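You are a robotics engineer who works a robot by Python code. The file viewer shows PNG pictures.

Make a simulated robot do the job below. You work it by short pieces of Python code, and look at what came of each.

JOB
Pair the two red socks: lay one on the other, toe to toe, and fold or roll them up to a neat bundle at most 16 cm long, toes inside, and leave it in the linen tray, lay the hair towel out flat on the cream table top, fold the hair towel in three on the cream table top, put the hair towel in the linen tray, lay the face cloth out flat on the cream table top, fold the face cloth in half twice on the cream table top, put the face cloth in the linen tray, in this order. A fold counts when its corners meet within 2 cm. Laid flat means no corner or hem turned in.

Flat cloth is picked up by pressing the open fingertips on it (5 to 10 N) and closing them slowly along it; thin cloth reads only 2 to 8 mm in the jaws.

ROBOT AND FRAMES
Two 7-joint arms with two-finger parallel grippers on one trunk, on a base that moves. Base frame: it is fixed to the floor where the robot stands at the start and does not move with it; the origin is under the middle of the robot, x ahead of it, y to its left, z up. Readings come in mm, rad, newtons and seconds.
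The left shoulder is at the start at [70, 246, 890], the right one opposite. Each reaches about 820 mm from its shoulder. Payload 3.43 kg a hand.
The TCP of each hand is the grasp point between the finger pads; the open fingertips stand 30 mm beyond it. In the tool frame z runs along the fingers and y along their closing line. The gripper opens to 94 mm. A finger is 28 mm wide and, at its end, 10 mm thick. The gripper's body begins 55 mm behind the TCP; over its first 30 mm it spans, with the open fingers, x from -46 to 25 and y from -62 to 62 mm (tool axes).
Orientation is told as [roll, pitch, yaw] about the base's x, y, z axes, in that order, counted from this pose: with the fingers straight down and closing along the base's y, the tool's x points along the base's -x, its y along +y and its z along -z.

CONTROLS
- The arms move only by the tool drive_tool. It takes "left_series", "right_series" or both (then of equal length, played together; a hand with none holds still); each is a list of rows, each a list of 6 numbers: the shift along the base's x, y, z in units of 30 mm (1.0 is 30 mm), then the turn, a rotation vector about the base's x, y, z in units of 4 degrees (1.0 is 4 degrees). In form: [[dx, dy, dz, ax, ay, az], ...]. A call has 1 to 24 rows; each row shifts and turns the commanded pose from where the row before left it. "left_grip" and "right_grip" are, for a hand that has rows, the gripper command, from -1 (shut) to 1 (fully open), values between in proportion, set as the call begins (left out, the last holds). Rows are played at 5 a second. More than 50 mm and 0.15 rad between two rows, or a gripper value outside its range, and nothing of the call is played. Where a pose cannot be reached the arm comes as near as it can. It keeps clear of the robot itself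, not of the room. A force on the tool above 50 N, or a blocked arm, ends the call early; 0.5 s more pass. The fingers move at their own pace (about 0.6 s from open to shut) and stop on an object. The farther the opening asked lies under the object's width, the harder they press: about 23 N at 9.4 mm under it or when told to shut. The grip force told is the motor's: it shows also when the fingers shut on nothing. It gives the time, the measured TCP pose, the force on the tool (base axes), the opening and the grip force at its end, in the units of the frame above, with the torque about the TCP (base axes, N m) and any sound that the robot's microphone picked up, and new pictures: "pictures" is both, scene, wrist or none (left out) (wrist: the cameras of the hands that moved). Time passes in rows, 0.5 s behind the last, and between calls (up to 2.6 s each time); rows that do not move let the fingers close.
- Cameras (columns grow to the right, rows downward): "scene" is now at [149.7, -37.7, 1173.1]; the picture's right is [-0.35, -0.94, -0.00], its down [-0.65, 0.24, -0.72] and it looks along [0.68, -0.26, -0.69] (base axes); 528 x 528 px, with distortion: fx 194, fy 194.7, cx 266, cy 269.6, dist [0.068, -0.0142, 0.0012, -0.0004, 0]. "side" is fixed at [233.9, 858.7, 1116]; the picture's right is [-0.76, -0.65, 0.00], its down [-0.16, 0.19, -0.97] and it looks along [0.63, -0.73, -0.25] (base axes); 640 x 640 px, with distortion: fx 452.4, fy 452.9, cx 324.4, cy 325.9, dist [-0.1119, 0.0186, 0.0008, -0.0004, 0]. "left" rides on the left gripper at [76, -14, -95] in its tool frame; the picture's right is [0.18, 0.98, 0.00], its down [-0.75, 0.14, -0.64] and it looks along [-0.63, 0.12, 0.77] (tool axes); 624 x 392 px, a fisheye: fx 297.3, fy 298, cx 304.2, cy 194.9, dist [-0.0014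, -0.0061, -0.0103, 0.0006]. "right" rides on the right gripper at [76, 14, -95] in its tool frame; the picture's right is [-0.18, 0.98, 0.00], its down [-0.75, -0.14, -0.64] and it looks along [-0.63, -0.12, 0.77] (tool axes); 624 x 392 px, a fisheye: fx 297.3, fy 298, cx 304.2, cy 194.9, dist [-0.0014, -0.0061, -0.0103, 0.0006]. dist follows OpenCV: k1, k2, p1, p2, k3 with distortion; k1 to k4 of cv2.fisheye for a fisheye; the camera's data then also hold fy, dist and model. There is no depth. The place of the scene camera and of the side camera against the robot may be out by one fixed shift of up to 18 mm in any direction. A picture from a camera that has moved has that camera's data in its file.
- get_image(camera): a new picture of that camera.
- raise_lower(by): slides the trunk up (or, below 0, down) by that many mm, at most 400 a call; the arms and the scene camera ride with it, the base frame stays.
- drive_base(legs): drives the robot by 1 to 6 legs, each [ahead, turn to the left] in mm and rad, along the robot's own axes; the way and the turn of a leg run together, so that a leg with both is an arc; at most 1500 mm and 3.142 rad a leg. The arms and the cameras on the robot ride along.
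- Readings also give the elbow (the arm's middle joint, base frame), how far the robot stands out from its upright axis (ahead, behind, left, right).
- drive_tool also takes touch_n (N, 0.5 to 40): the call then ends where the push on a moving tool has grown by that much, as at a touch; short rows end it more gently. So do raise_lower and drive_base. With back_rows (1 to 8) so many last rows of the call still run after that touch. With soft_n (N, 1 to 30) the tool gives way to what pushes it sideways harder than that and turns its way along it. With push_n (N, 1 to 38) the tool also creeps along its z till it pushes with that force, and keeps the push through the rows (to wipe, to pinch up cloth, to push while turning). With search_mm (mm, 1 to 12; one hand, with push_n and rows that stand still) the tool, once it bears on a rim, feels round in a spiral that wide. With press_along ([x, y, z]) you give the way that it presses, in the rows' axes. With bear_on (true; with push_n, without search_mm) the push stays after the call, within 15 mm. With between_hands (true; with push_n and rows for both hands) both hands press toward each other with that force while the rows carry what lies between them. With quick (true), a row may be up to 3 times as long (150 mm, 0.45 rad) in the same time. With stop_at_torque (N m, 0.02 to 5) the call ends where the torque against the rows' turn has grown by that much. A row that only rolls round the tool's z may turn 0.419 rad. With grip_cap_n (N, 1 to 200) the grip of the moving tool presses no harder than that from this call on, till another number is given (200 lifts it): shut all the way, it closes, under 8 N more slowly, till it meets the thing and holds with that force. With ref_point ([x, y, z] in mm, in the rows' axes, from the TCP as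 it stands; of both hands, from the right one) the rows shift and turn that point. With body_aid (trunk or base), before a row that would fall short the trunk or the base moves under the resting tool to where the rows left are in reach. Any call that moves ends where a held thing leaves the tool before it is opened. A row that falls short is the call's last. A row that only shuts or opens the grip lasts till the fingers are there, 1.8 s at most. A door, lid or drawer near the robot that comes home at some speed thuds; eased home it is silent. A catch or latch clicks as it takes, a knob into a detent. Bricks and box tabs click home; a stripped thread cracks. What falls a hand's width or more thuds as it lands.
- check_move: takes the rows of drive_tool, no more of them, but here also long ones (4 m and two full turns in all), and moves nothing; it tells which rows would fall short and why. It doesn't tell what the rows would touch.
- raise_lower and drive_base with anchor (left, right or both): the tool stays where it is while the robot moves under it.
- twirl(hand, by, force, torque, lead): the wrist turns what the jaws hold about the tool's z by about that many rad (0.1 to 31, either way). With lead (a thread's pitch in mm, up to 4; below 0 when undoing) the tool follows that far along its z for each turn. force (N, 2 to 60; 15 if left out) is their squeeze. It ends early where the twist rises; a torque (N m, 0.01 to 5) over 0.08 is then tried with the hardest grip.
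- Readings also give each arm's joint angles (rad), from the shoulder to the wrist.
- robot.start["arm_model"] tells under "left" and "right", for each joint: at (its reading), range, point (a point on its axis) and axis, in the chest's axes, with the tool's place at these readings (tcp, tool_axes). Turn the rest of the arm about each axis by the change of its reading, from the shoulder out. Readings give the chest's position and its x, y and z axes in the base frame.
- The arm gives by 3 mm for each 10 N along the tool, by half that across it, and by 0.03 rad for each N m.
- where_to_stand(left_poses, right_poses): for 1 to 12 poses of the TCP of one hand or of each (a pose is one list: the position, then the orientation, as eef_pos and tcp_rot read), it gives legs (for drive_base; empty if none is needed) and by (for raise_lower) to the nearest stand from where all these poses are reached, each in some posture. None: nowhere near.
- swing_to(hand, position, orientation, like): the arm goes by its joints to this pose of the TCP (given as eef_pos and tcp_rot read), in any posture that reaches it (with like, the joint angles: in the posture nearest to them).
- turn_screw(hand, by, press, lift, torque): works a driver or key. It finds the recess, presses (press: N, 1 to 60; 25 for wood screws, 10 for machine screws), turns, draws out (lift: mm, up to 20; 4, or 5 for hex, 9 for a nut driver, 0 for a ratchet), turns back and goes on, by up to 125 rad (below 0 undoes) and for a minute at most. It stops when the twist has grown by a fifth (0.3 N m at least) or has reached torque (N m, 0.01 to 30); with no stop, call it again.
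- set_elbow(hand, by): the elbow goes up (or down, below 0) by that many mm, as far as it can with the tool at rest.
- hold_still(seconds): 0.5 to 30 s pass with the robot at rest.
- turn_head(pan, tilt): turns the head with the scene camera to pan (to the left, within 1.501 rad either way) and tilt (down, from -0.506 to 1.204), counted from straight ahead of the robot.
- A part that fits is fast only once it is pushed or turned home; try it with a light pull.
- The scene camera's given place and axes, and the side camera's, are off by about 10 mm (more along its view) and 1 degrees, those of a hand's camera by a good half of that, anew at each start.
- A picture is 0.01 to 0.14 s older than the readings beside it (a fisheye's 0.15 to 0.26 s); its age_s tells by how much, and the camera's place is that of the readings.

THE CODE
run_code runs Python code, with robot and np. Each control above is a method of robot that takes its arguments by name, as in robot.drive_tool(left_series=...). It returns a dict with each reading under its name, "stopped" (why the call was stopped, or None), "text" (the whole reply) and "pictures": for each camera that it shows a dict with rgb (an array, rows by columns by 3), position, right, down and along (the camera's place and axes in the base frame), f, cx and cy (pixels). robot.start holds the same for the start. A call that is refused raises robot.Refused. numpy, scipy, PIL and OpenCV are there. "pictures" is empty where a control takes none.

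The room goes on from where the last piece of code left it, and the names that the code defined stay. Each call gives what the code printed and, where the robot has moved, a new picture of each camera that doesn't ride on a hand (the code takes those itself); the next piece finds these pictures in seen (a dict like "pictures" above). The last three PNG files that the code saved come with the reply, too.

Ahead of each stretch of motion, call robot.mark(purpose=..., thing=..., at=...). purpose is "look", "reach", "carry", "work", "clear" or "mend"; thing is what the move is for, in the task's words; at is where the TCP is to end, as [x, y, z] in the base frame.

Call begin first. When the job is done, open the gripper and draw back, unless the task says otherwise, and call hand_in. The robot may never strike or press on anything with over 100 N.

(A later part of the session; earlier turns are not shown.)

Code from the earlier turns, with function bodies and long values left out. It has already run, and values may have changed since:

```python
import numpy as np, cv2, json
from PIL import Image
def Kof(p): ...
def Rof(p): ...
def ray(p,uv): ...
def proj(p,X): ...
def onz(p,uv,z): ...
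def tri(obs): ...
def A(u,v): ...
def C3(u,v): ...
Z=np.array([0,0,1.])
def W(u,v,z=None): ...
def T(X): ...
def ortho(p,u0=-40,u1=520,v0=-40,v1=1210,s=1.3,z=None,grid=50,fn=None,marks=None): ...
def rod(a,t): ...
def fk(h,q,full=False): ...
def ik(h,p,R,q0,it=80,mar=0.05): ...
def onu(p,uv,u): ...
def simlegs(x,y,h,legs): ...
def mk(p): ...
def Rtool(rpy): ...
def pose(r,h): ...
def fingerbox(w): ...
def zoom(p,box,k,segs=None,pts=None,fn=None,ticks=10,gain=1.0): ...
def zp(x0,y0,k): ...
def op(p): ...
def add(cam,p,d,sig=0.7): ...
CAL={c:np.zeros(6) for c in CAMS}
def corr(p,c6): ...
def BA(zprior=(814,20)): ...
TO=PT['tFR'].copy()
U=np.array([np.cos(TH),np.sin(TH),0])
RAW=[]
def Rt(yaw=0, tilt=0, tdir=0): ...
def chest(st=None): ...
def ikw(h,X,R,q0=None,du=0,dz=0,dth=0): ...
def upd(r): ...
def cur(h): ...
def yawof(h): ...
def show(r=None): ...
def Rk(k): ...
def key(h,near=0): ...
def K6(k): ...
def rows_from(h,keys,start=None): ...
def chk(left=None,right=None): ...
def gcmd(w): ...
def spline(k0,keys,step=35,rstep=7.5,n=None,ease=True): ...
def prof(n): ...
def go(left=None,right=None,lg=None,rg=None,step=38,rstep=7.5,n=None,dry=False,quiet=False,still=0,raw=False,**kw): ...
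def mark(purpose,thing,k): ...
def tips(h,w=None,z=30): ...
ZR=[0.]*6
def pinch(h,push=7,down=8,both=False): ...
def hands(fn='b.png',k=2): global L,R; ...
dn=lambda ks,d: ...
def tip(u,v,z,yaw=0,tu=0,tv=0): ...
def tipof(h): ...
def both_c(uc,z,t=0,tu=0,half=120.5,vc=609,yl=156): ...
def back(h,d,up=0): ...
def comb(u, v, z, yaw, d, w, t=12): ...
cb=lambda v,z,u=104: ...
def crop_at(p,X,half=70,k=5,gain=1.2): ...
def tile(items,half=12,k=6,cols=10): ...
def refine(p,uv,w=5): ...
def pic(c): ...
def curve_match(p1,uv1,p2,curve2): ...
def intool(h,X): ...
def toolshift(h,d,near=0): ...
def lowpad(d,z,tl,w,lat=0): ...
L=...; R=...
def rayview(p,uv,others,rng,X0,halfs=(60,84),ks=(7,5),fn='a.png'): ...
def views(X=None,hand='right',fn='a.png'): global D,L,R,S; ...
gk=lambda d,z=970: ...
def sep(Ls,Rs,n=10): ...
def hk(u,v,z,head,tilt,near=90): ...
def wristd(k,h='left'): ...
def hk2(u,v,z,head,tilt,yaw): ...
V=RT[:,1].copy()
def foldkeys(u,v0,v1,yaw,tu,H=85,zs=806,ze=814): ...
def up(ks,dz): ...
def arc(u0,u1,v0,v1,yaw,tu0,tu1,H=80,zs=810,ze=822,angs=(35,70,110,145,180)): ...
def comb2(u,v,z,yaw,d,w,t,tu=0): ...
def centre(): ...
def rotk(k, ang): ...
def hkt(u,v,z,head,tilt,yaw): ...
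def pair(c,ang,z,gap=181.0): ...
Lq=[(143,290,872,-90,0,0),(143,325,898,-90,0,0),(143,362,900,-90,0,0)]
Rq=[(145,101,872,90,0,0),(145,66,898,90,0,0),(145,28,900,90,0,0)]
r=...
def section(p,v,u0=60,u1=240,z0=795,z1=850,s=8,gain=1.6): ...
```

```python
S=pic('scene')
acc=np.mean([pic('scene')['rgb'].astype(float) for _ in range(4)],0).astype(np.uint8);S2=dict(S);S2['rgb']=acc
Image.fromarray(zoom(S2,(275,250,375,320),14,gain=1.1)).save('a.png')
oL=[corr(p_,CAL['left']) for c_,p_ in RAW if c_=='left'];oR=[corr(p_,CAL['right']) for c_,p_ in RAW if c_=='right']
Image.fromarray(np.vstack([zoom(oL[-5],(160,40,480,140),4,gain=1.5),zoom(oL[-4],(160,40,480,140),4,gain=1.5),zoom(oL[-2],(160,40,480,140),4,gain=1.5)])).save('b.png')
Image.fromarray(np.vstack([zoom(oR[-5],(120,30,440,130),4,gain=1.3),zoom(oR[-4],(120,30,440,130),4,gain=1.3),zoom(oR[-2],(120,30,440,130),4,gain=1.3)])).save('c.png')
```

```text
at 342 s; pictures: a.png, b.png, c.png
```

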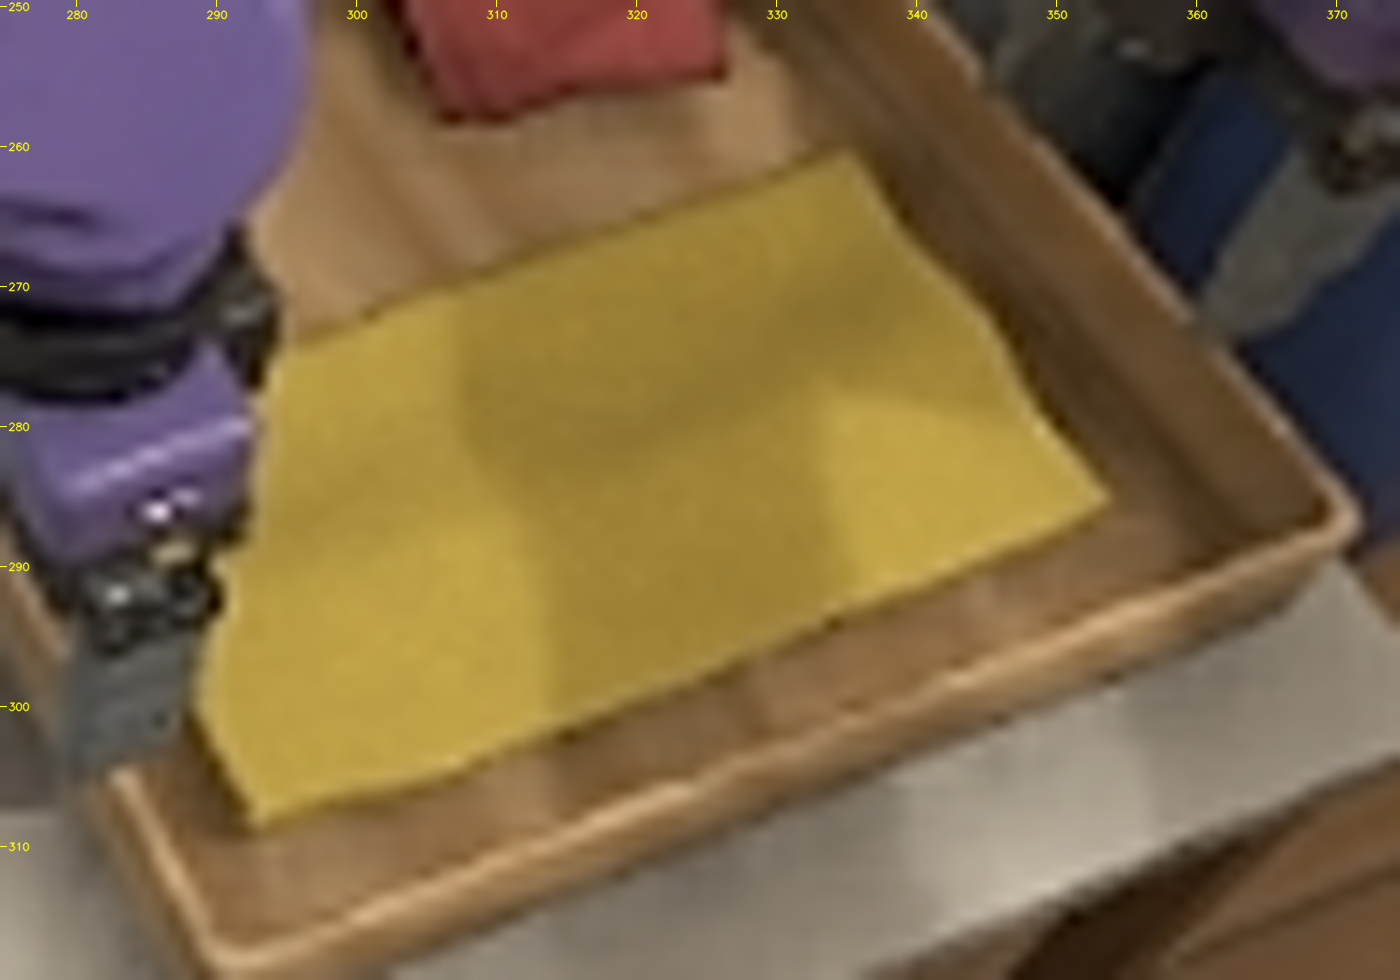

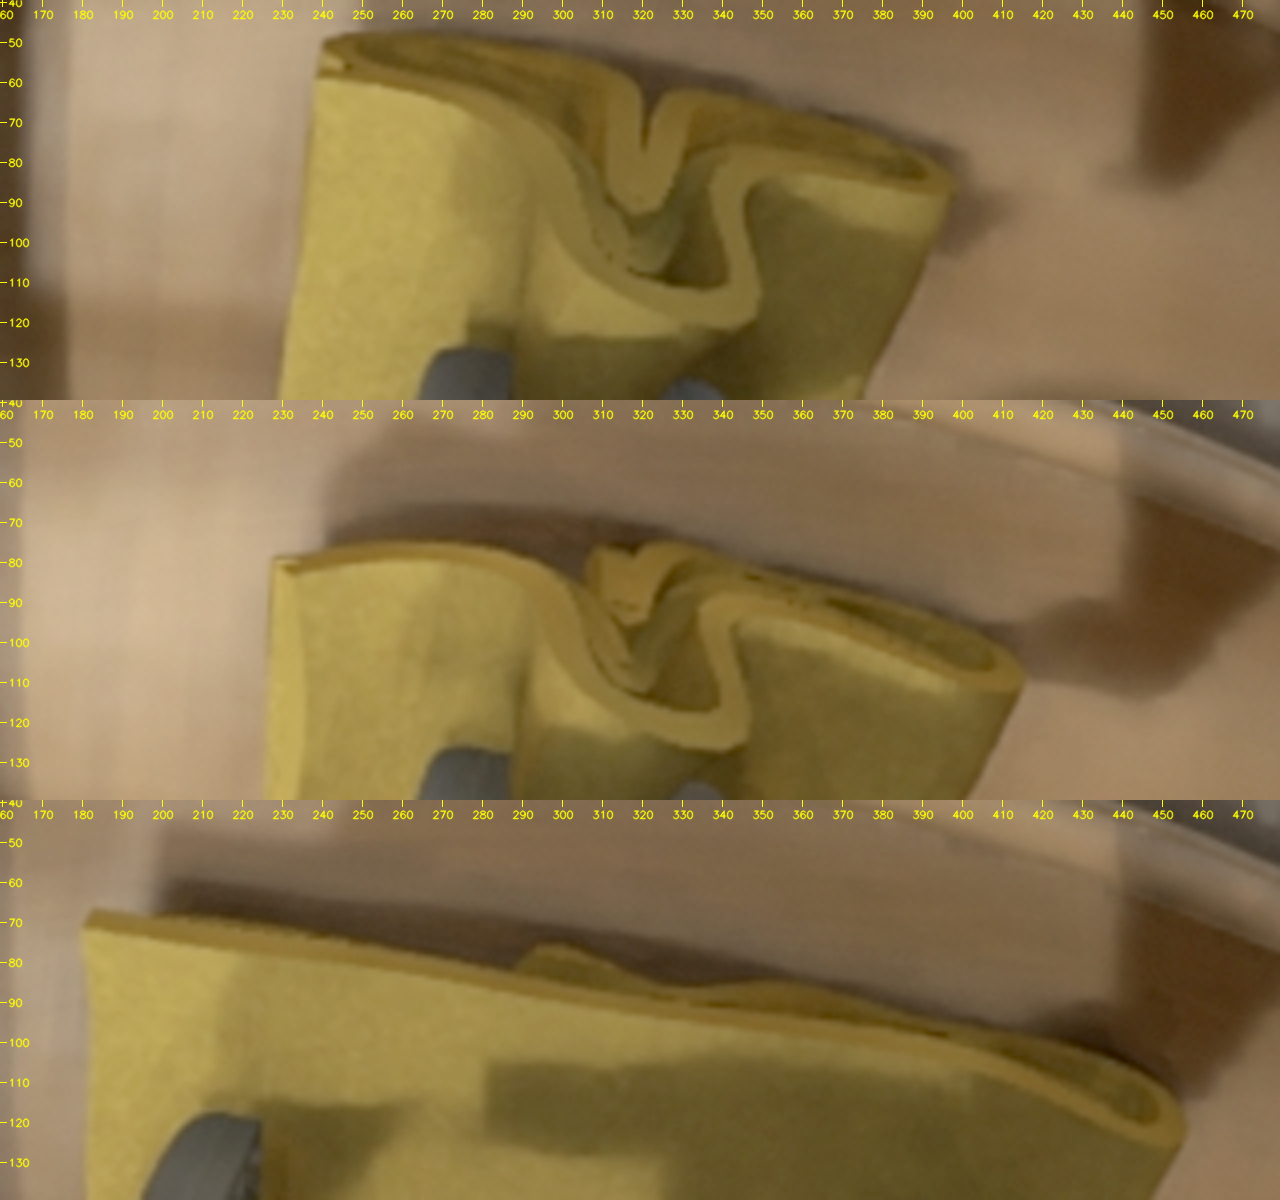

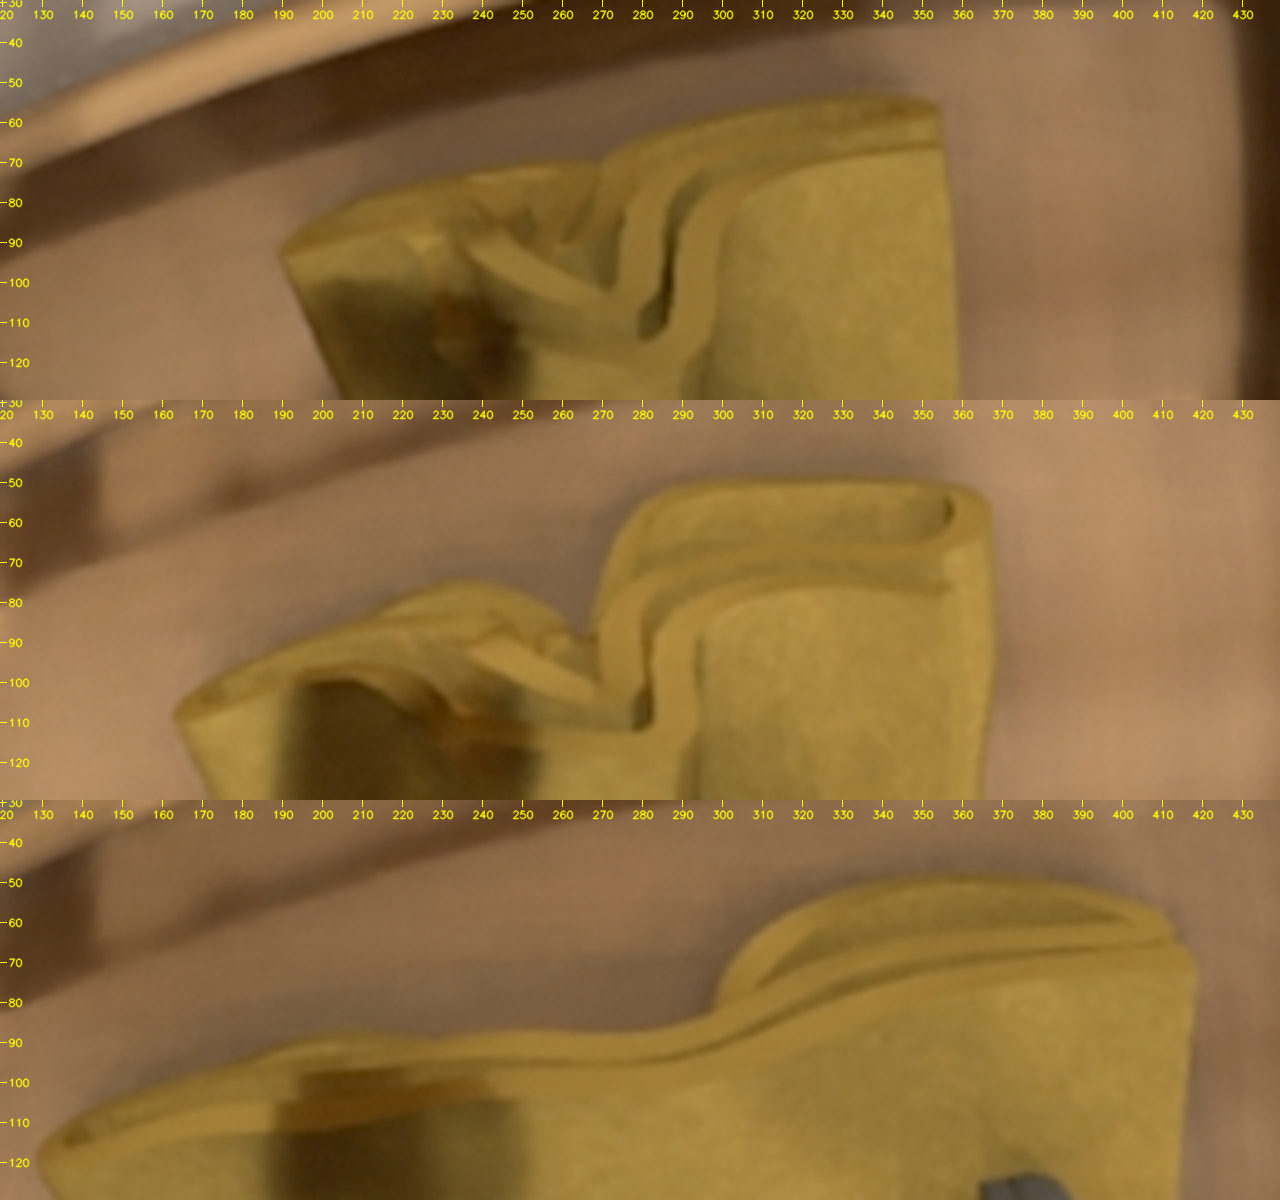

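```python
def onv(p,uv,v):
    d_=ray(p,uv);o_=p['position'];t_=(v-(o_-TO)@V)/(d_@V);return T(o_+d_*t_[:,None])
for nm,p_,pts_ in (('setdown L',oL[-4],[(227,80),(234,80),(416,110)]),('spread66 L',oL[-3],[(181,73),(453,121)]),('spread80 L',oL[-2],[(181,70),(456,121)])):
    print(nm,T(onz(p_,pts_,822)).round(1)[:,:2].tolist())
for nm,p_,pts_ in (('setdown R',oR[-4],[(368,65),(358,77),(163,109)]),('spread80 R',oR[-2],[(414,64),(419,69),(128,119)])):
    print(nm,T(onz(p_,pts_,822)).round(1)[:,:2].tolist())
print('scene',T(onz(S,[(292.5,308.5),(354,285),(335,260),(308,269.5),(322,298)],826)).round(1))
print('knob',T(tri([(oL[-2],(298,76)),(oL[-1],(280,155.5))])[0]).round(1))
print([ (T(p_['position']).round()).tolist() for p_ in oL[-7:]])
Image.fromarray(np.vstack([section(oL[-6],342,z0=850,z1=950,s=6,u0=60,u1=260),section(oL[-5],319,z0=795,z1=875,s=6,u0=60,u1=260)])).save('a.png')
Image.fromarray(np.vstack([section(oR[-6],75,z0=850,z1=950,s=6,u0=60,u1=260),section(oR[-5],53,z0=795,z1=875,s=6,u0=60,u1=260)])).save('b.png')
Image.fromarray(np.vstack([zoom(L,(210,135,390,195),8,gain=1.8),zoom(R,(205,125,385,185),8,gain=1.5)])).save('c.png')
```

```text
setdown L [[103.5, 321.6], [106.7, 321.9], [195.2, 323.5]]
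spread66 L [[82.4, 323.8], [216.6, 323.7]]
spread80 L [[82.9, 325.8], [216.0, 325.1]]
setdown R [[102.1, 63.4], [106.9, 68.2], [197.2, 63.2]]
spread80 R [[81.6, 64.6], [79.5, 67.0], [213.7, 61.5]]
scene [[ 85.2 325.3 826. ]
 [ 84.9  62.2 826. ]
 [215.8  59.1 826. ]
 [215.  188.7 826. ]
 [ 82.  205.3 826. ]]
knob [134.6 328.1 819. ]
[[129.0, 381.0, 1044.0], [129.0, 381.0, 1044.0], [130.0, 358.0, 974.0], [129.0, 367.0, 952.0], [128.0, 367.0, 949.0], [128.0, 367.0, 946.0], [128.0, 442.0, 999.0]]
at 342 s; pictures: a.png, b.png, c.png
```

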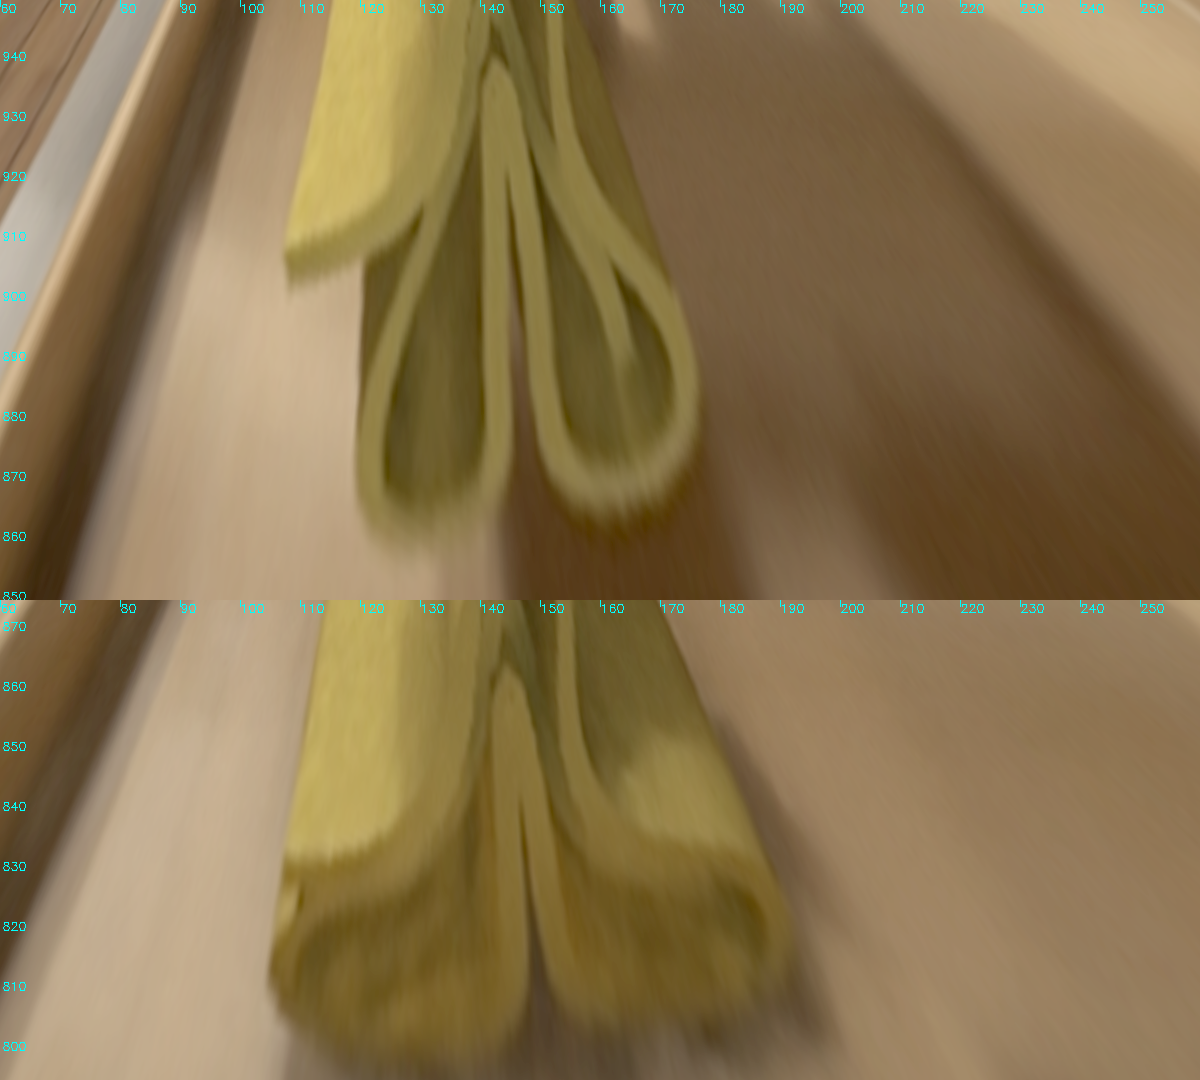

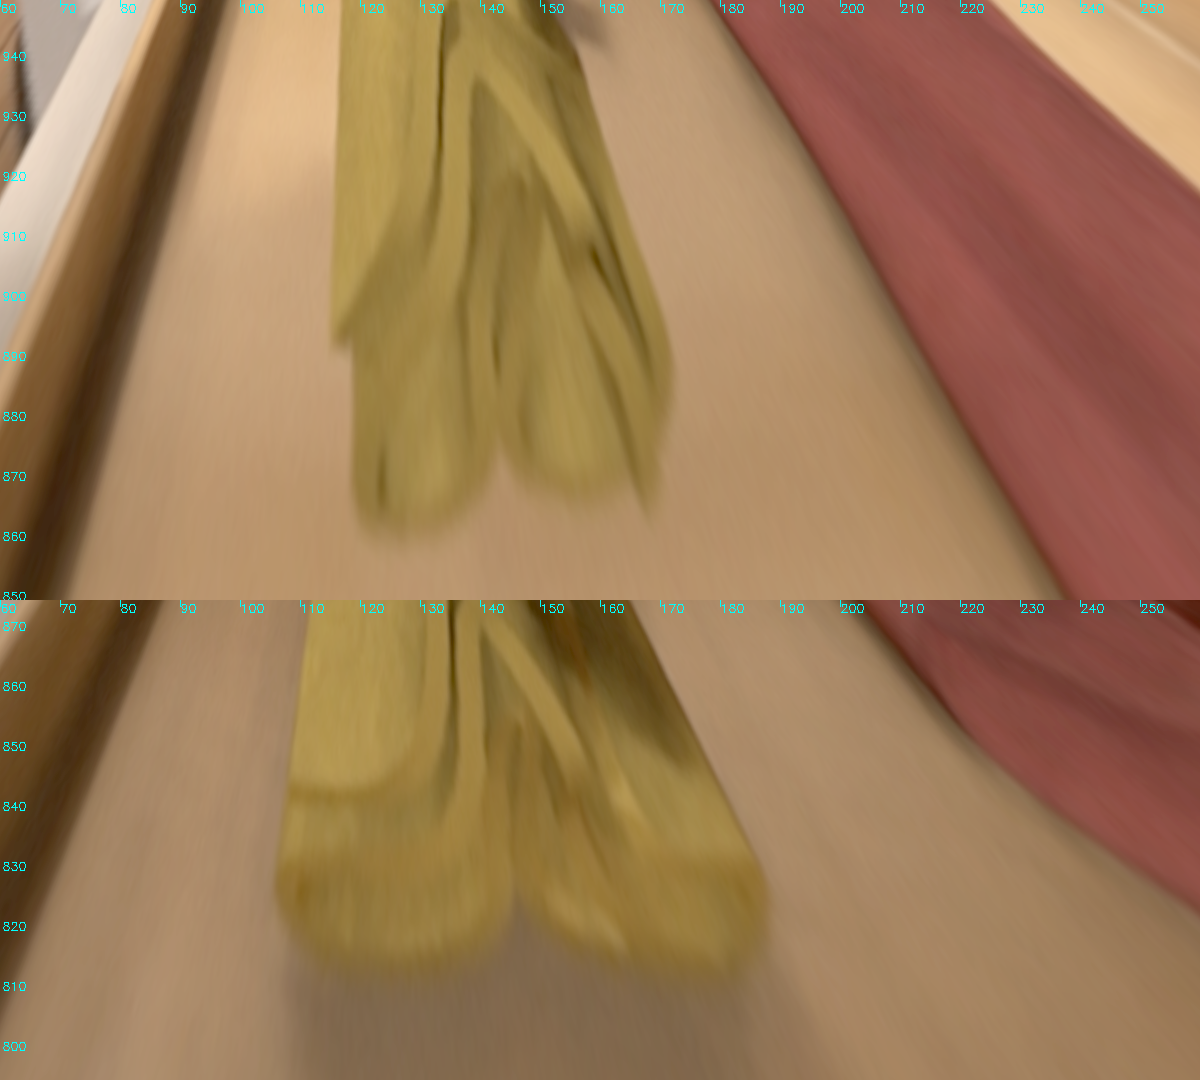

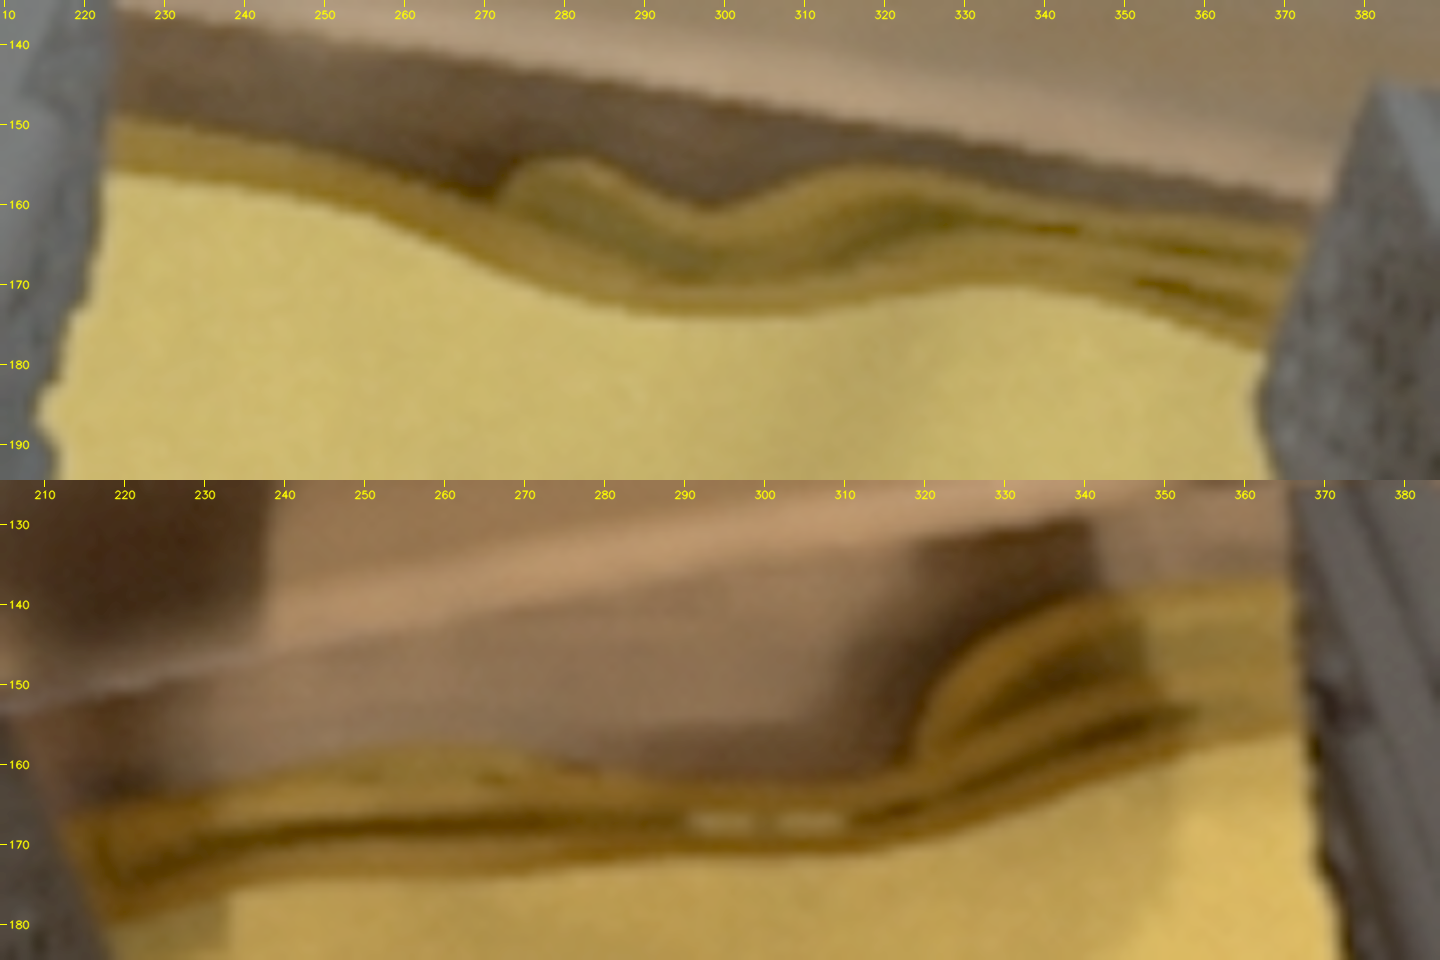

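```python
Lq=[tip(125,325,866,-90,2,0),tip(104,296,838,-90,4,0)];Rq=[tip(125,66,866,90,2,0),tip(104,95,838,90,4,0)]
r=go(left=Lq,right=Rq,dry=True,step=24)
if 'every row' in r['text']:
    mark('mend','hair towel',Lq[-1]-[0,0,15,0,0,0])
    r=go(left=Lq,right=Rq,step=24,lg=50,rg=50)
    Lp_,Rp_=L,R
    hands()
    Image.fromarray(np.vstack([zoom(L,(200,50,440,150),6,gain=1.6),zoom(R,(180,50,420,150),6,gain=1.4)])).save('c.png')
```

```text
5 rows: every row is in reach
L uvz [101.8 297.4 868.2] yaw,tilt,dir [-90.1   4.1  -0.9] w 50.4 gf 0.1 F [0.4, -0.4, -0.2] q [ 1.54 -0.06  1.14  1.27 -1.15 -1.39  0.64] elb [ 126.  600. 1192.]
R uvz [101.3  95.9 865.5] yaw,tilt,dir [90.1  4.  -5.6] w 49.6 gf 0.3 F [-0.4, -0.1, 0.3] q [1.11 0.8  1.78 1.43 0.78 1.6  1.24] elb [-242.   77. 1120.]
stopped: None clock 343.9
left joints allow a turn about the tool's z of: [3.665, -2.618]
right joints allow a turn about the tool's z of: [2.094, -4.363]
at 344 s; pictures: scene, side, b.png, c.png
```

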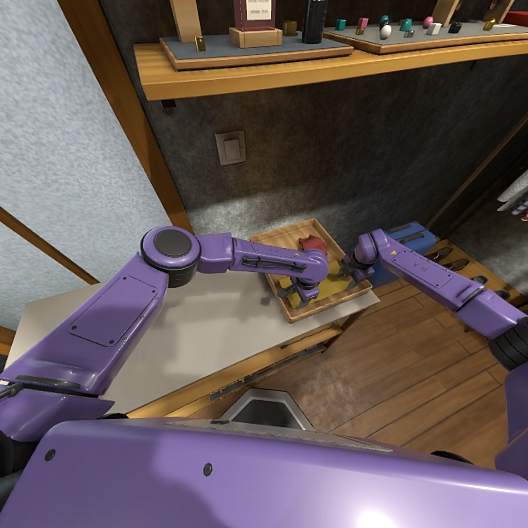

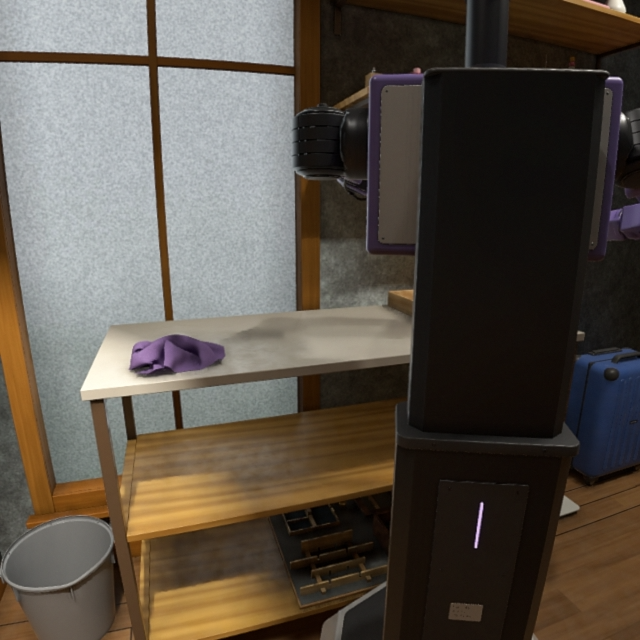

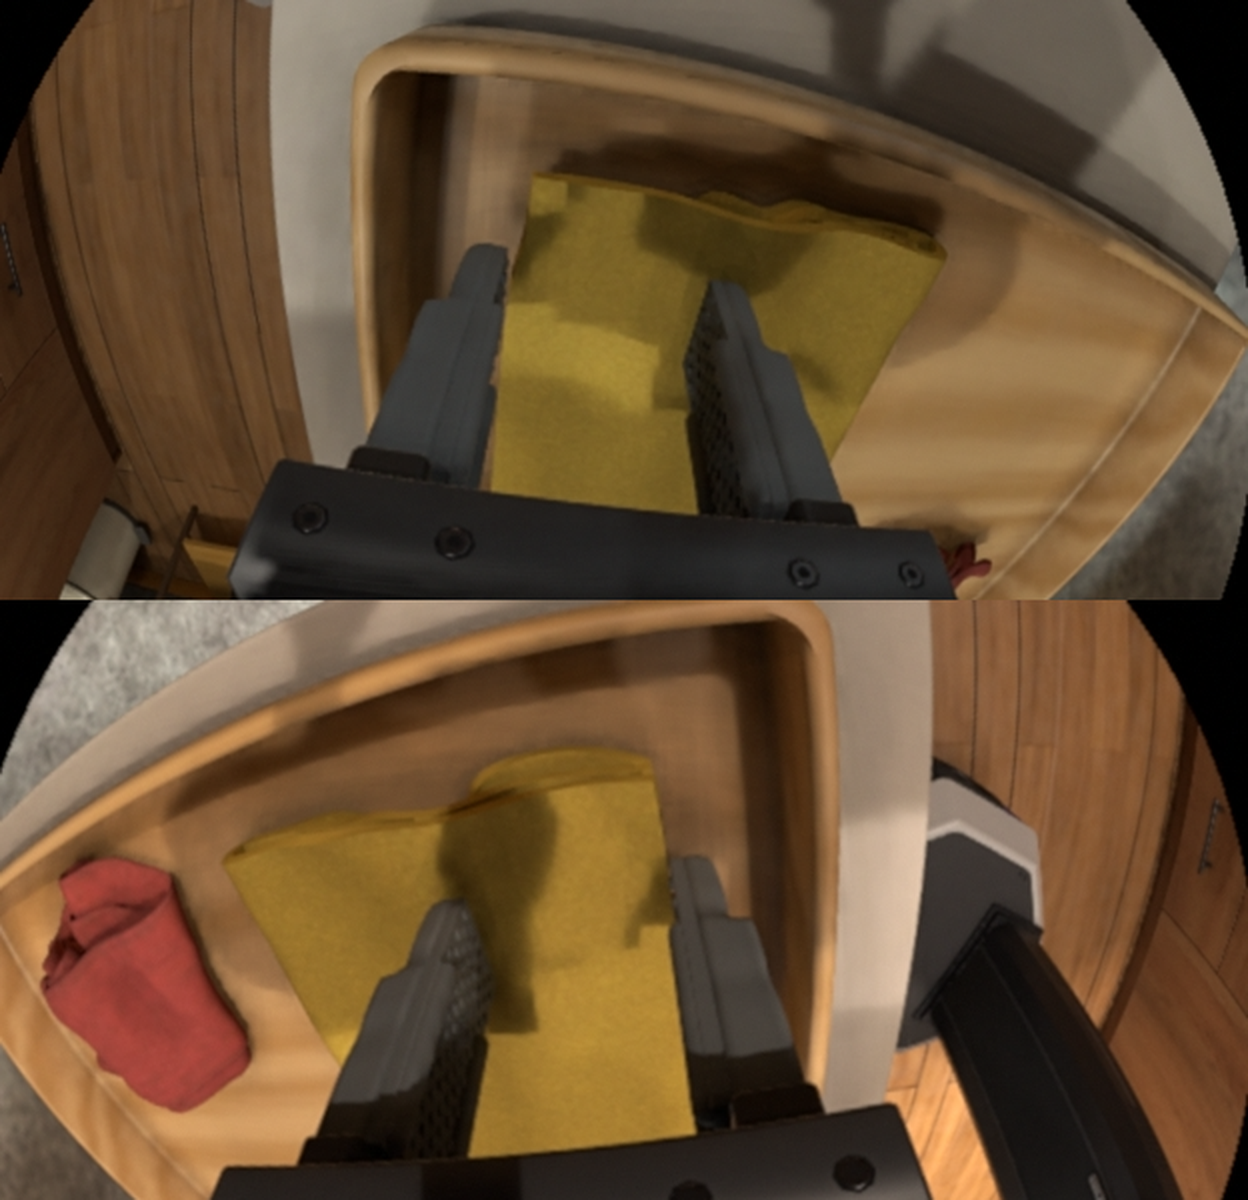

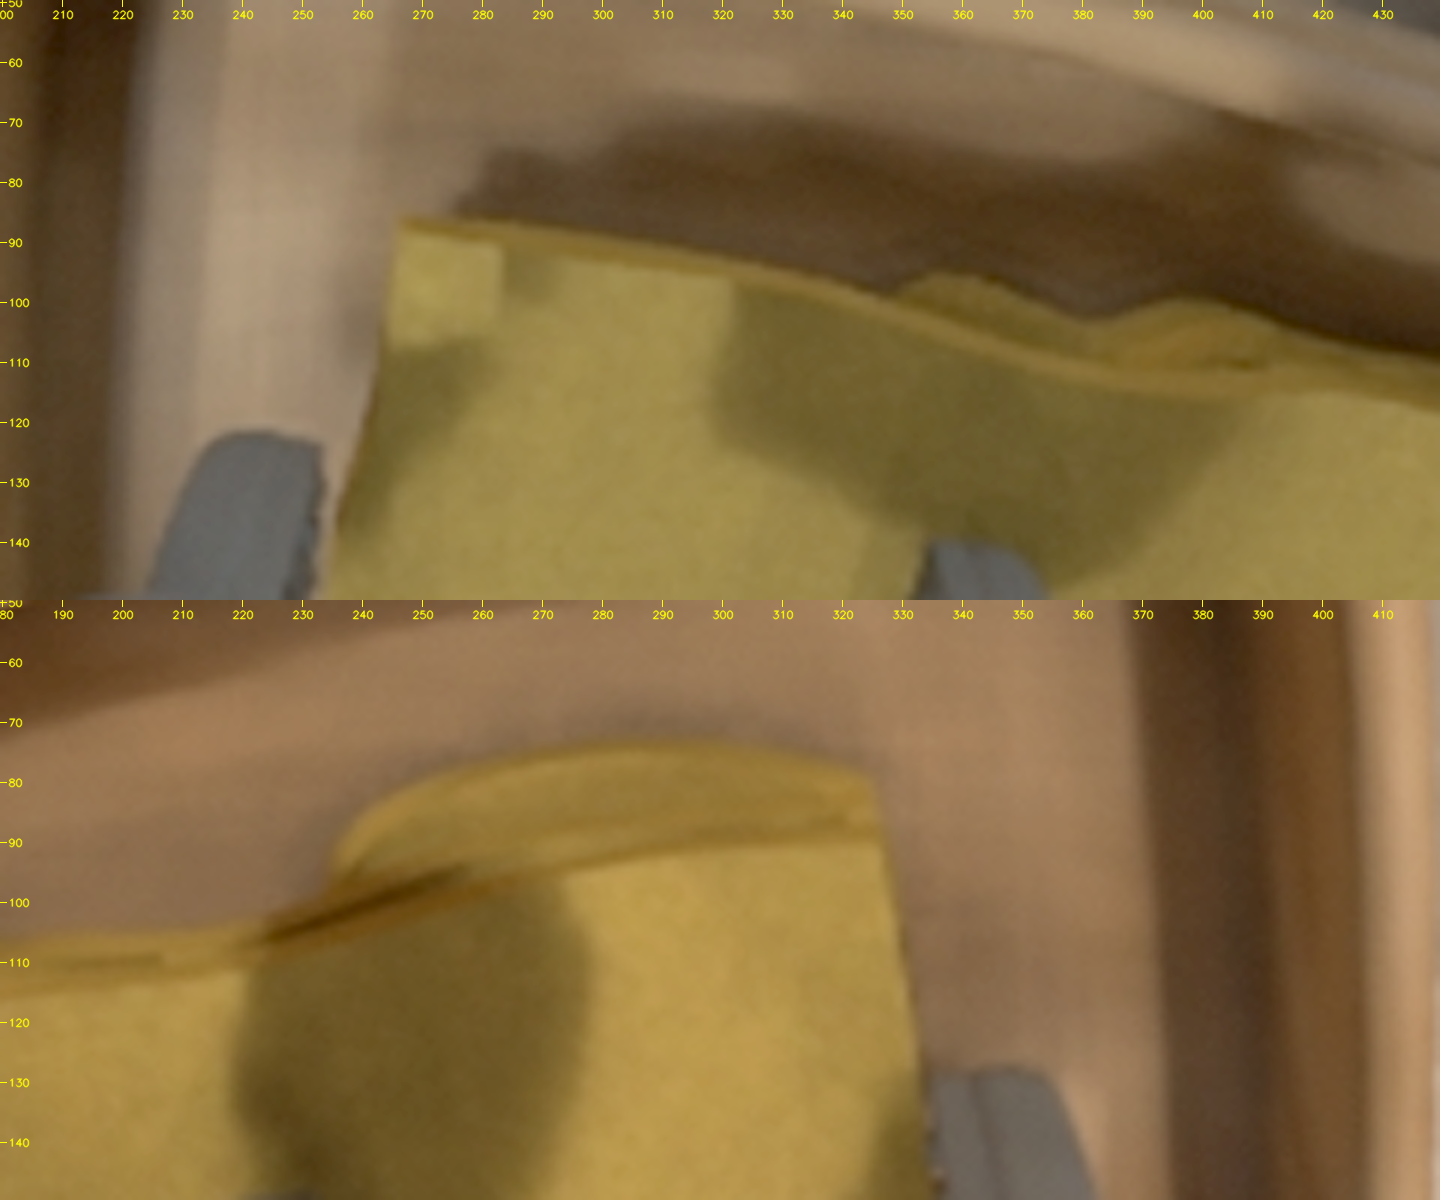

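```python
print(T(tri([(oL[-2],(180.5,72)),(L,(265.5,89))])[0]).round(1),T(tri([(S,(292.5,308.5)),(L,(265.5,89))])[0]).round(1))
print(T(tri([(oR[-2],(419,69)),(R,(326.5,90))])[0]).round(1),T(tri([(S,(354,285)),(R,(326.5,90))])[0]).round(1))
print(T(onz(L,[(260,122),(255,145),(249,190)],824)).round(1),T(onz(R,[(331,115),(335,145),(338,190)],824)).round(1))
print(tips('left').round(1)[[0,1,4,5]],tips('right').round(1)[[0,1,4,5]])
```

```text
[ 81.6 322.6 819.9] [ 81.1 328.3 837.9]
[ 79.   67.5 820.7] [ 80.8  64.9 830.4]
[[ 80.8 303.1 824. ]
 [ 79.6 288.3 824. ]
 [ 78.6 255.  824. ]] [[ 78.6  79.8 824. ]
 [ 78.9  97.1 824. ]
 [ 80.9 127.3 824. ]]
[[ 78.8 283.4 836.5]
 [ 68.8 283.5 835.8]
 [129.1 283.4 840.1]
 [139.  283.4 840.8]] [[128.2 109.7 837.2]
 [138.1 109.8 837.9]
 [ 78.7 109.6 833.7]
 [ 68.7 109.6 833. ]]
at 344 s; pictures: none, as the robot has not moved
```

```python
kl=tip(99.5,295,821,-90,4,0);kr=tip(99.5,96,821,90,4,0)
r=go(left=[kl+[0,0,9,0,0,0],kl],right=[kr+[0,0,9,0,0,0],kr],n=4,touch_n=7)
print(tips('left').round(1)[[0,1,4,5]],tips('right').round(1)[[0,1,4,5]])
hands()
```

```text
L uvz [ 97.7 292.7 852.2] yaw,tilt,dir [-90.1   4.2   0.7] w 50.4 gf 0.1 F [0.1, 0.1, 0.9] q [ 1.5  -0.08  1.14  1.23 -1.18 -1.37  0.64] elb [ 121.  599. 1177.]
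R uvz [ 97.3  95.2 852.1] yaw,tilt,dir [90.2  4.2  1.7] w 49.6 gf 0.0 F [0.3, -0.8, 0.3] q [1.08 0.8  1.78 1.42 0.79 1.56 1.25] elb [-243.   81. 1114.]
stopped: None clock 345.4
left joints allow a turn about the tool's z of: [3.665, -2.618]
right joints allow a turn about the tool's z of: [2.094, -4.363]
[[ 74.8 278.8 820.4]
 [ 64.8 278.8 819.7]
 [125.  278.7 824.1]
 [135.  278.7 824.8]] [[124.2 109.4 824. ]
 [134.2 109.4 824.8]
 [ 74.8 109.2 820.4]
 [ 64.8 109.2 819.6]]
at 345 s; pictures: scene, side, b.png
```

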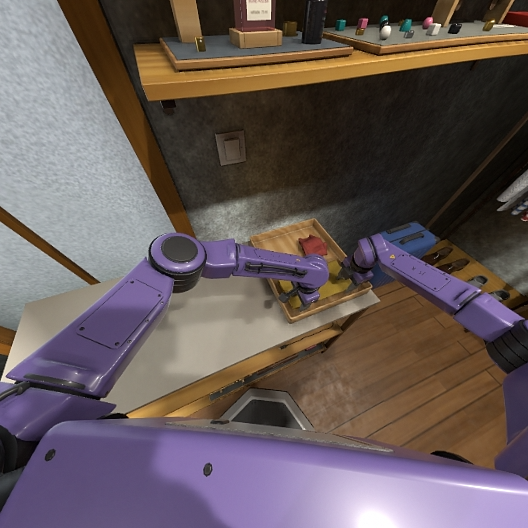

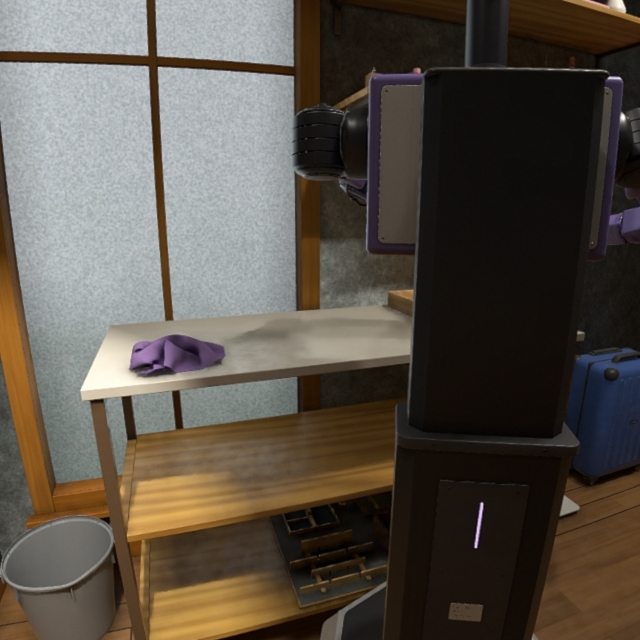

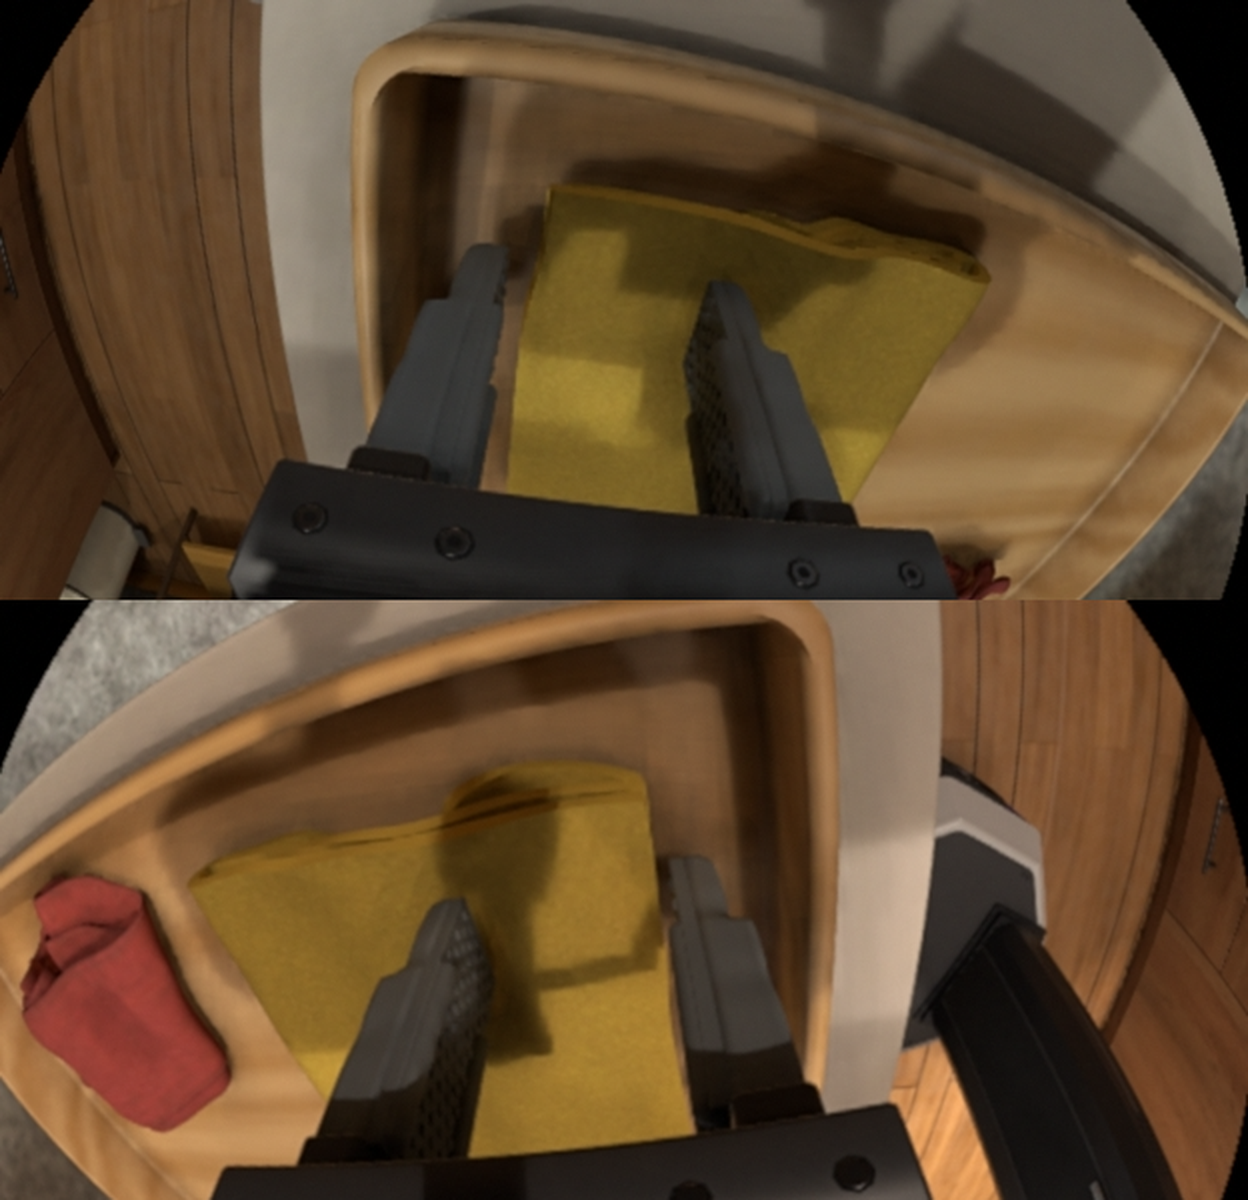

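```python
r=upd(robot.drive_tool(left_series=[[0,0,-2.5/30,0,0,0],ZR],right_series=[[0,0,-2.5/30,0,0,0],ZR]));show(r)
r=upd(robot.drive_tool(left_series=[ZR]*5,right_series=[ZR]*5,left_grip=-1,right_grip=-1,grip_cap_n=22));show(r)
hands()
```

```text
L uvz [ 96.9 293.2 849.8] yaw,tilt,dir [-90.1   4.2   0.7] w 50.4 gf 0.0 F [-0.4, 0.8, 1.0] q [ 1.49 -0.09  1.13  1.22 -1.19 -1.36  0.64] elb [ 119.  597. 1179.]
R uvz [ 96.7  95.7 849.6] yaw,tilt,dir [90.2  4.4  1.7] w 49.7 gf 0.0 F [0.1, -0.1, 0.5] q [1.08 0.8  1.78 1.42 0.79 1.55 1.25] elb [-242.   77. 1112.]
stopped: None clock 346.1
left joints allow a turn about the tool's z of: [3.665, -2.618]
right joints allow a turn about the tool's z of: [2.094, -4.363]
L uvz [ 97.1 293.  850.1] yaw,tilt,dir [-90.1   4.2   0.7] w 6.8 gf 16.6 F [0.5, 0.7, 3.6] q [ 1.49 -0.09  1.13  1.22 -1.18 -1.36  0.63] elb [ 118.  595. 1174.]
R uvz [ 97.9  95.6 849.8] yaw,tilt,dir [90.1  4.3  4.7] w 4.7 gf 23.7 F [-0.1, -0.3, 1.6] q [1.08 0.8  1.78 1.42 0.79 1.55 1.25] elb [-246.   79. 1112.]
stopped: None clock 348.7
left joints allow a turn about the tool's z of: [3.665, -2.618]
right joints allow a turn about the tool's z of: [2.094, -4.363]
at 349 s; pictures: scene, side, b.png
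```

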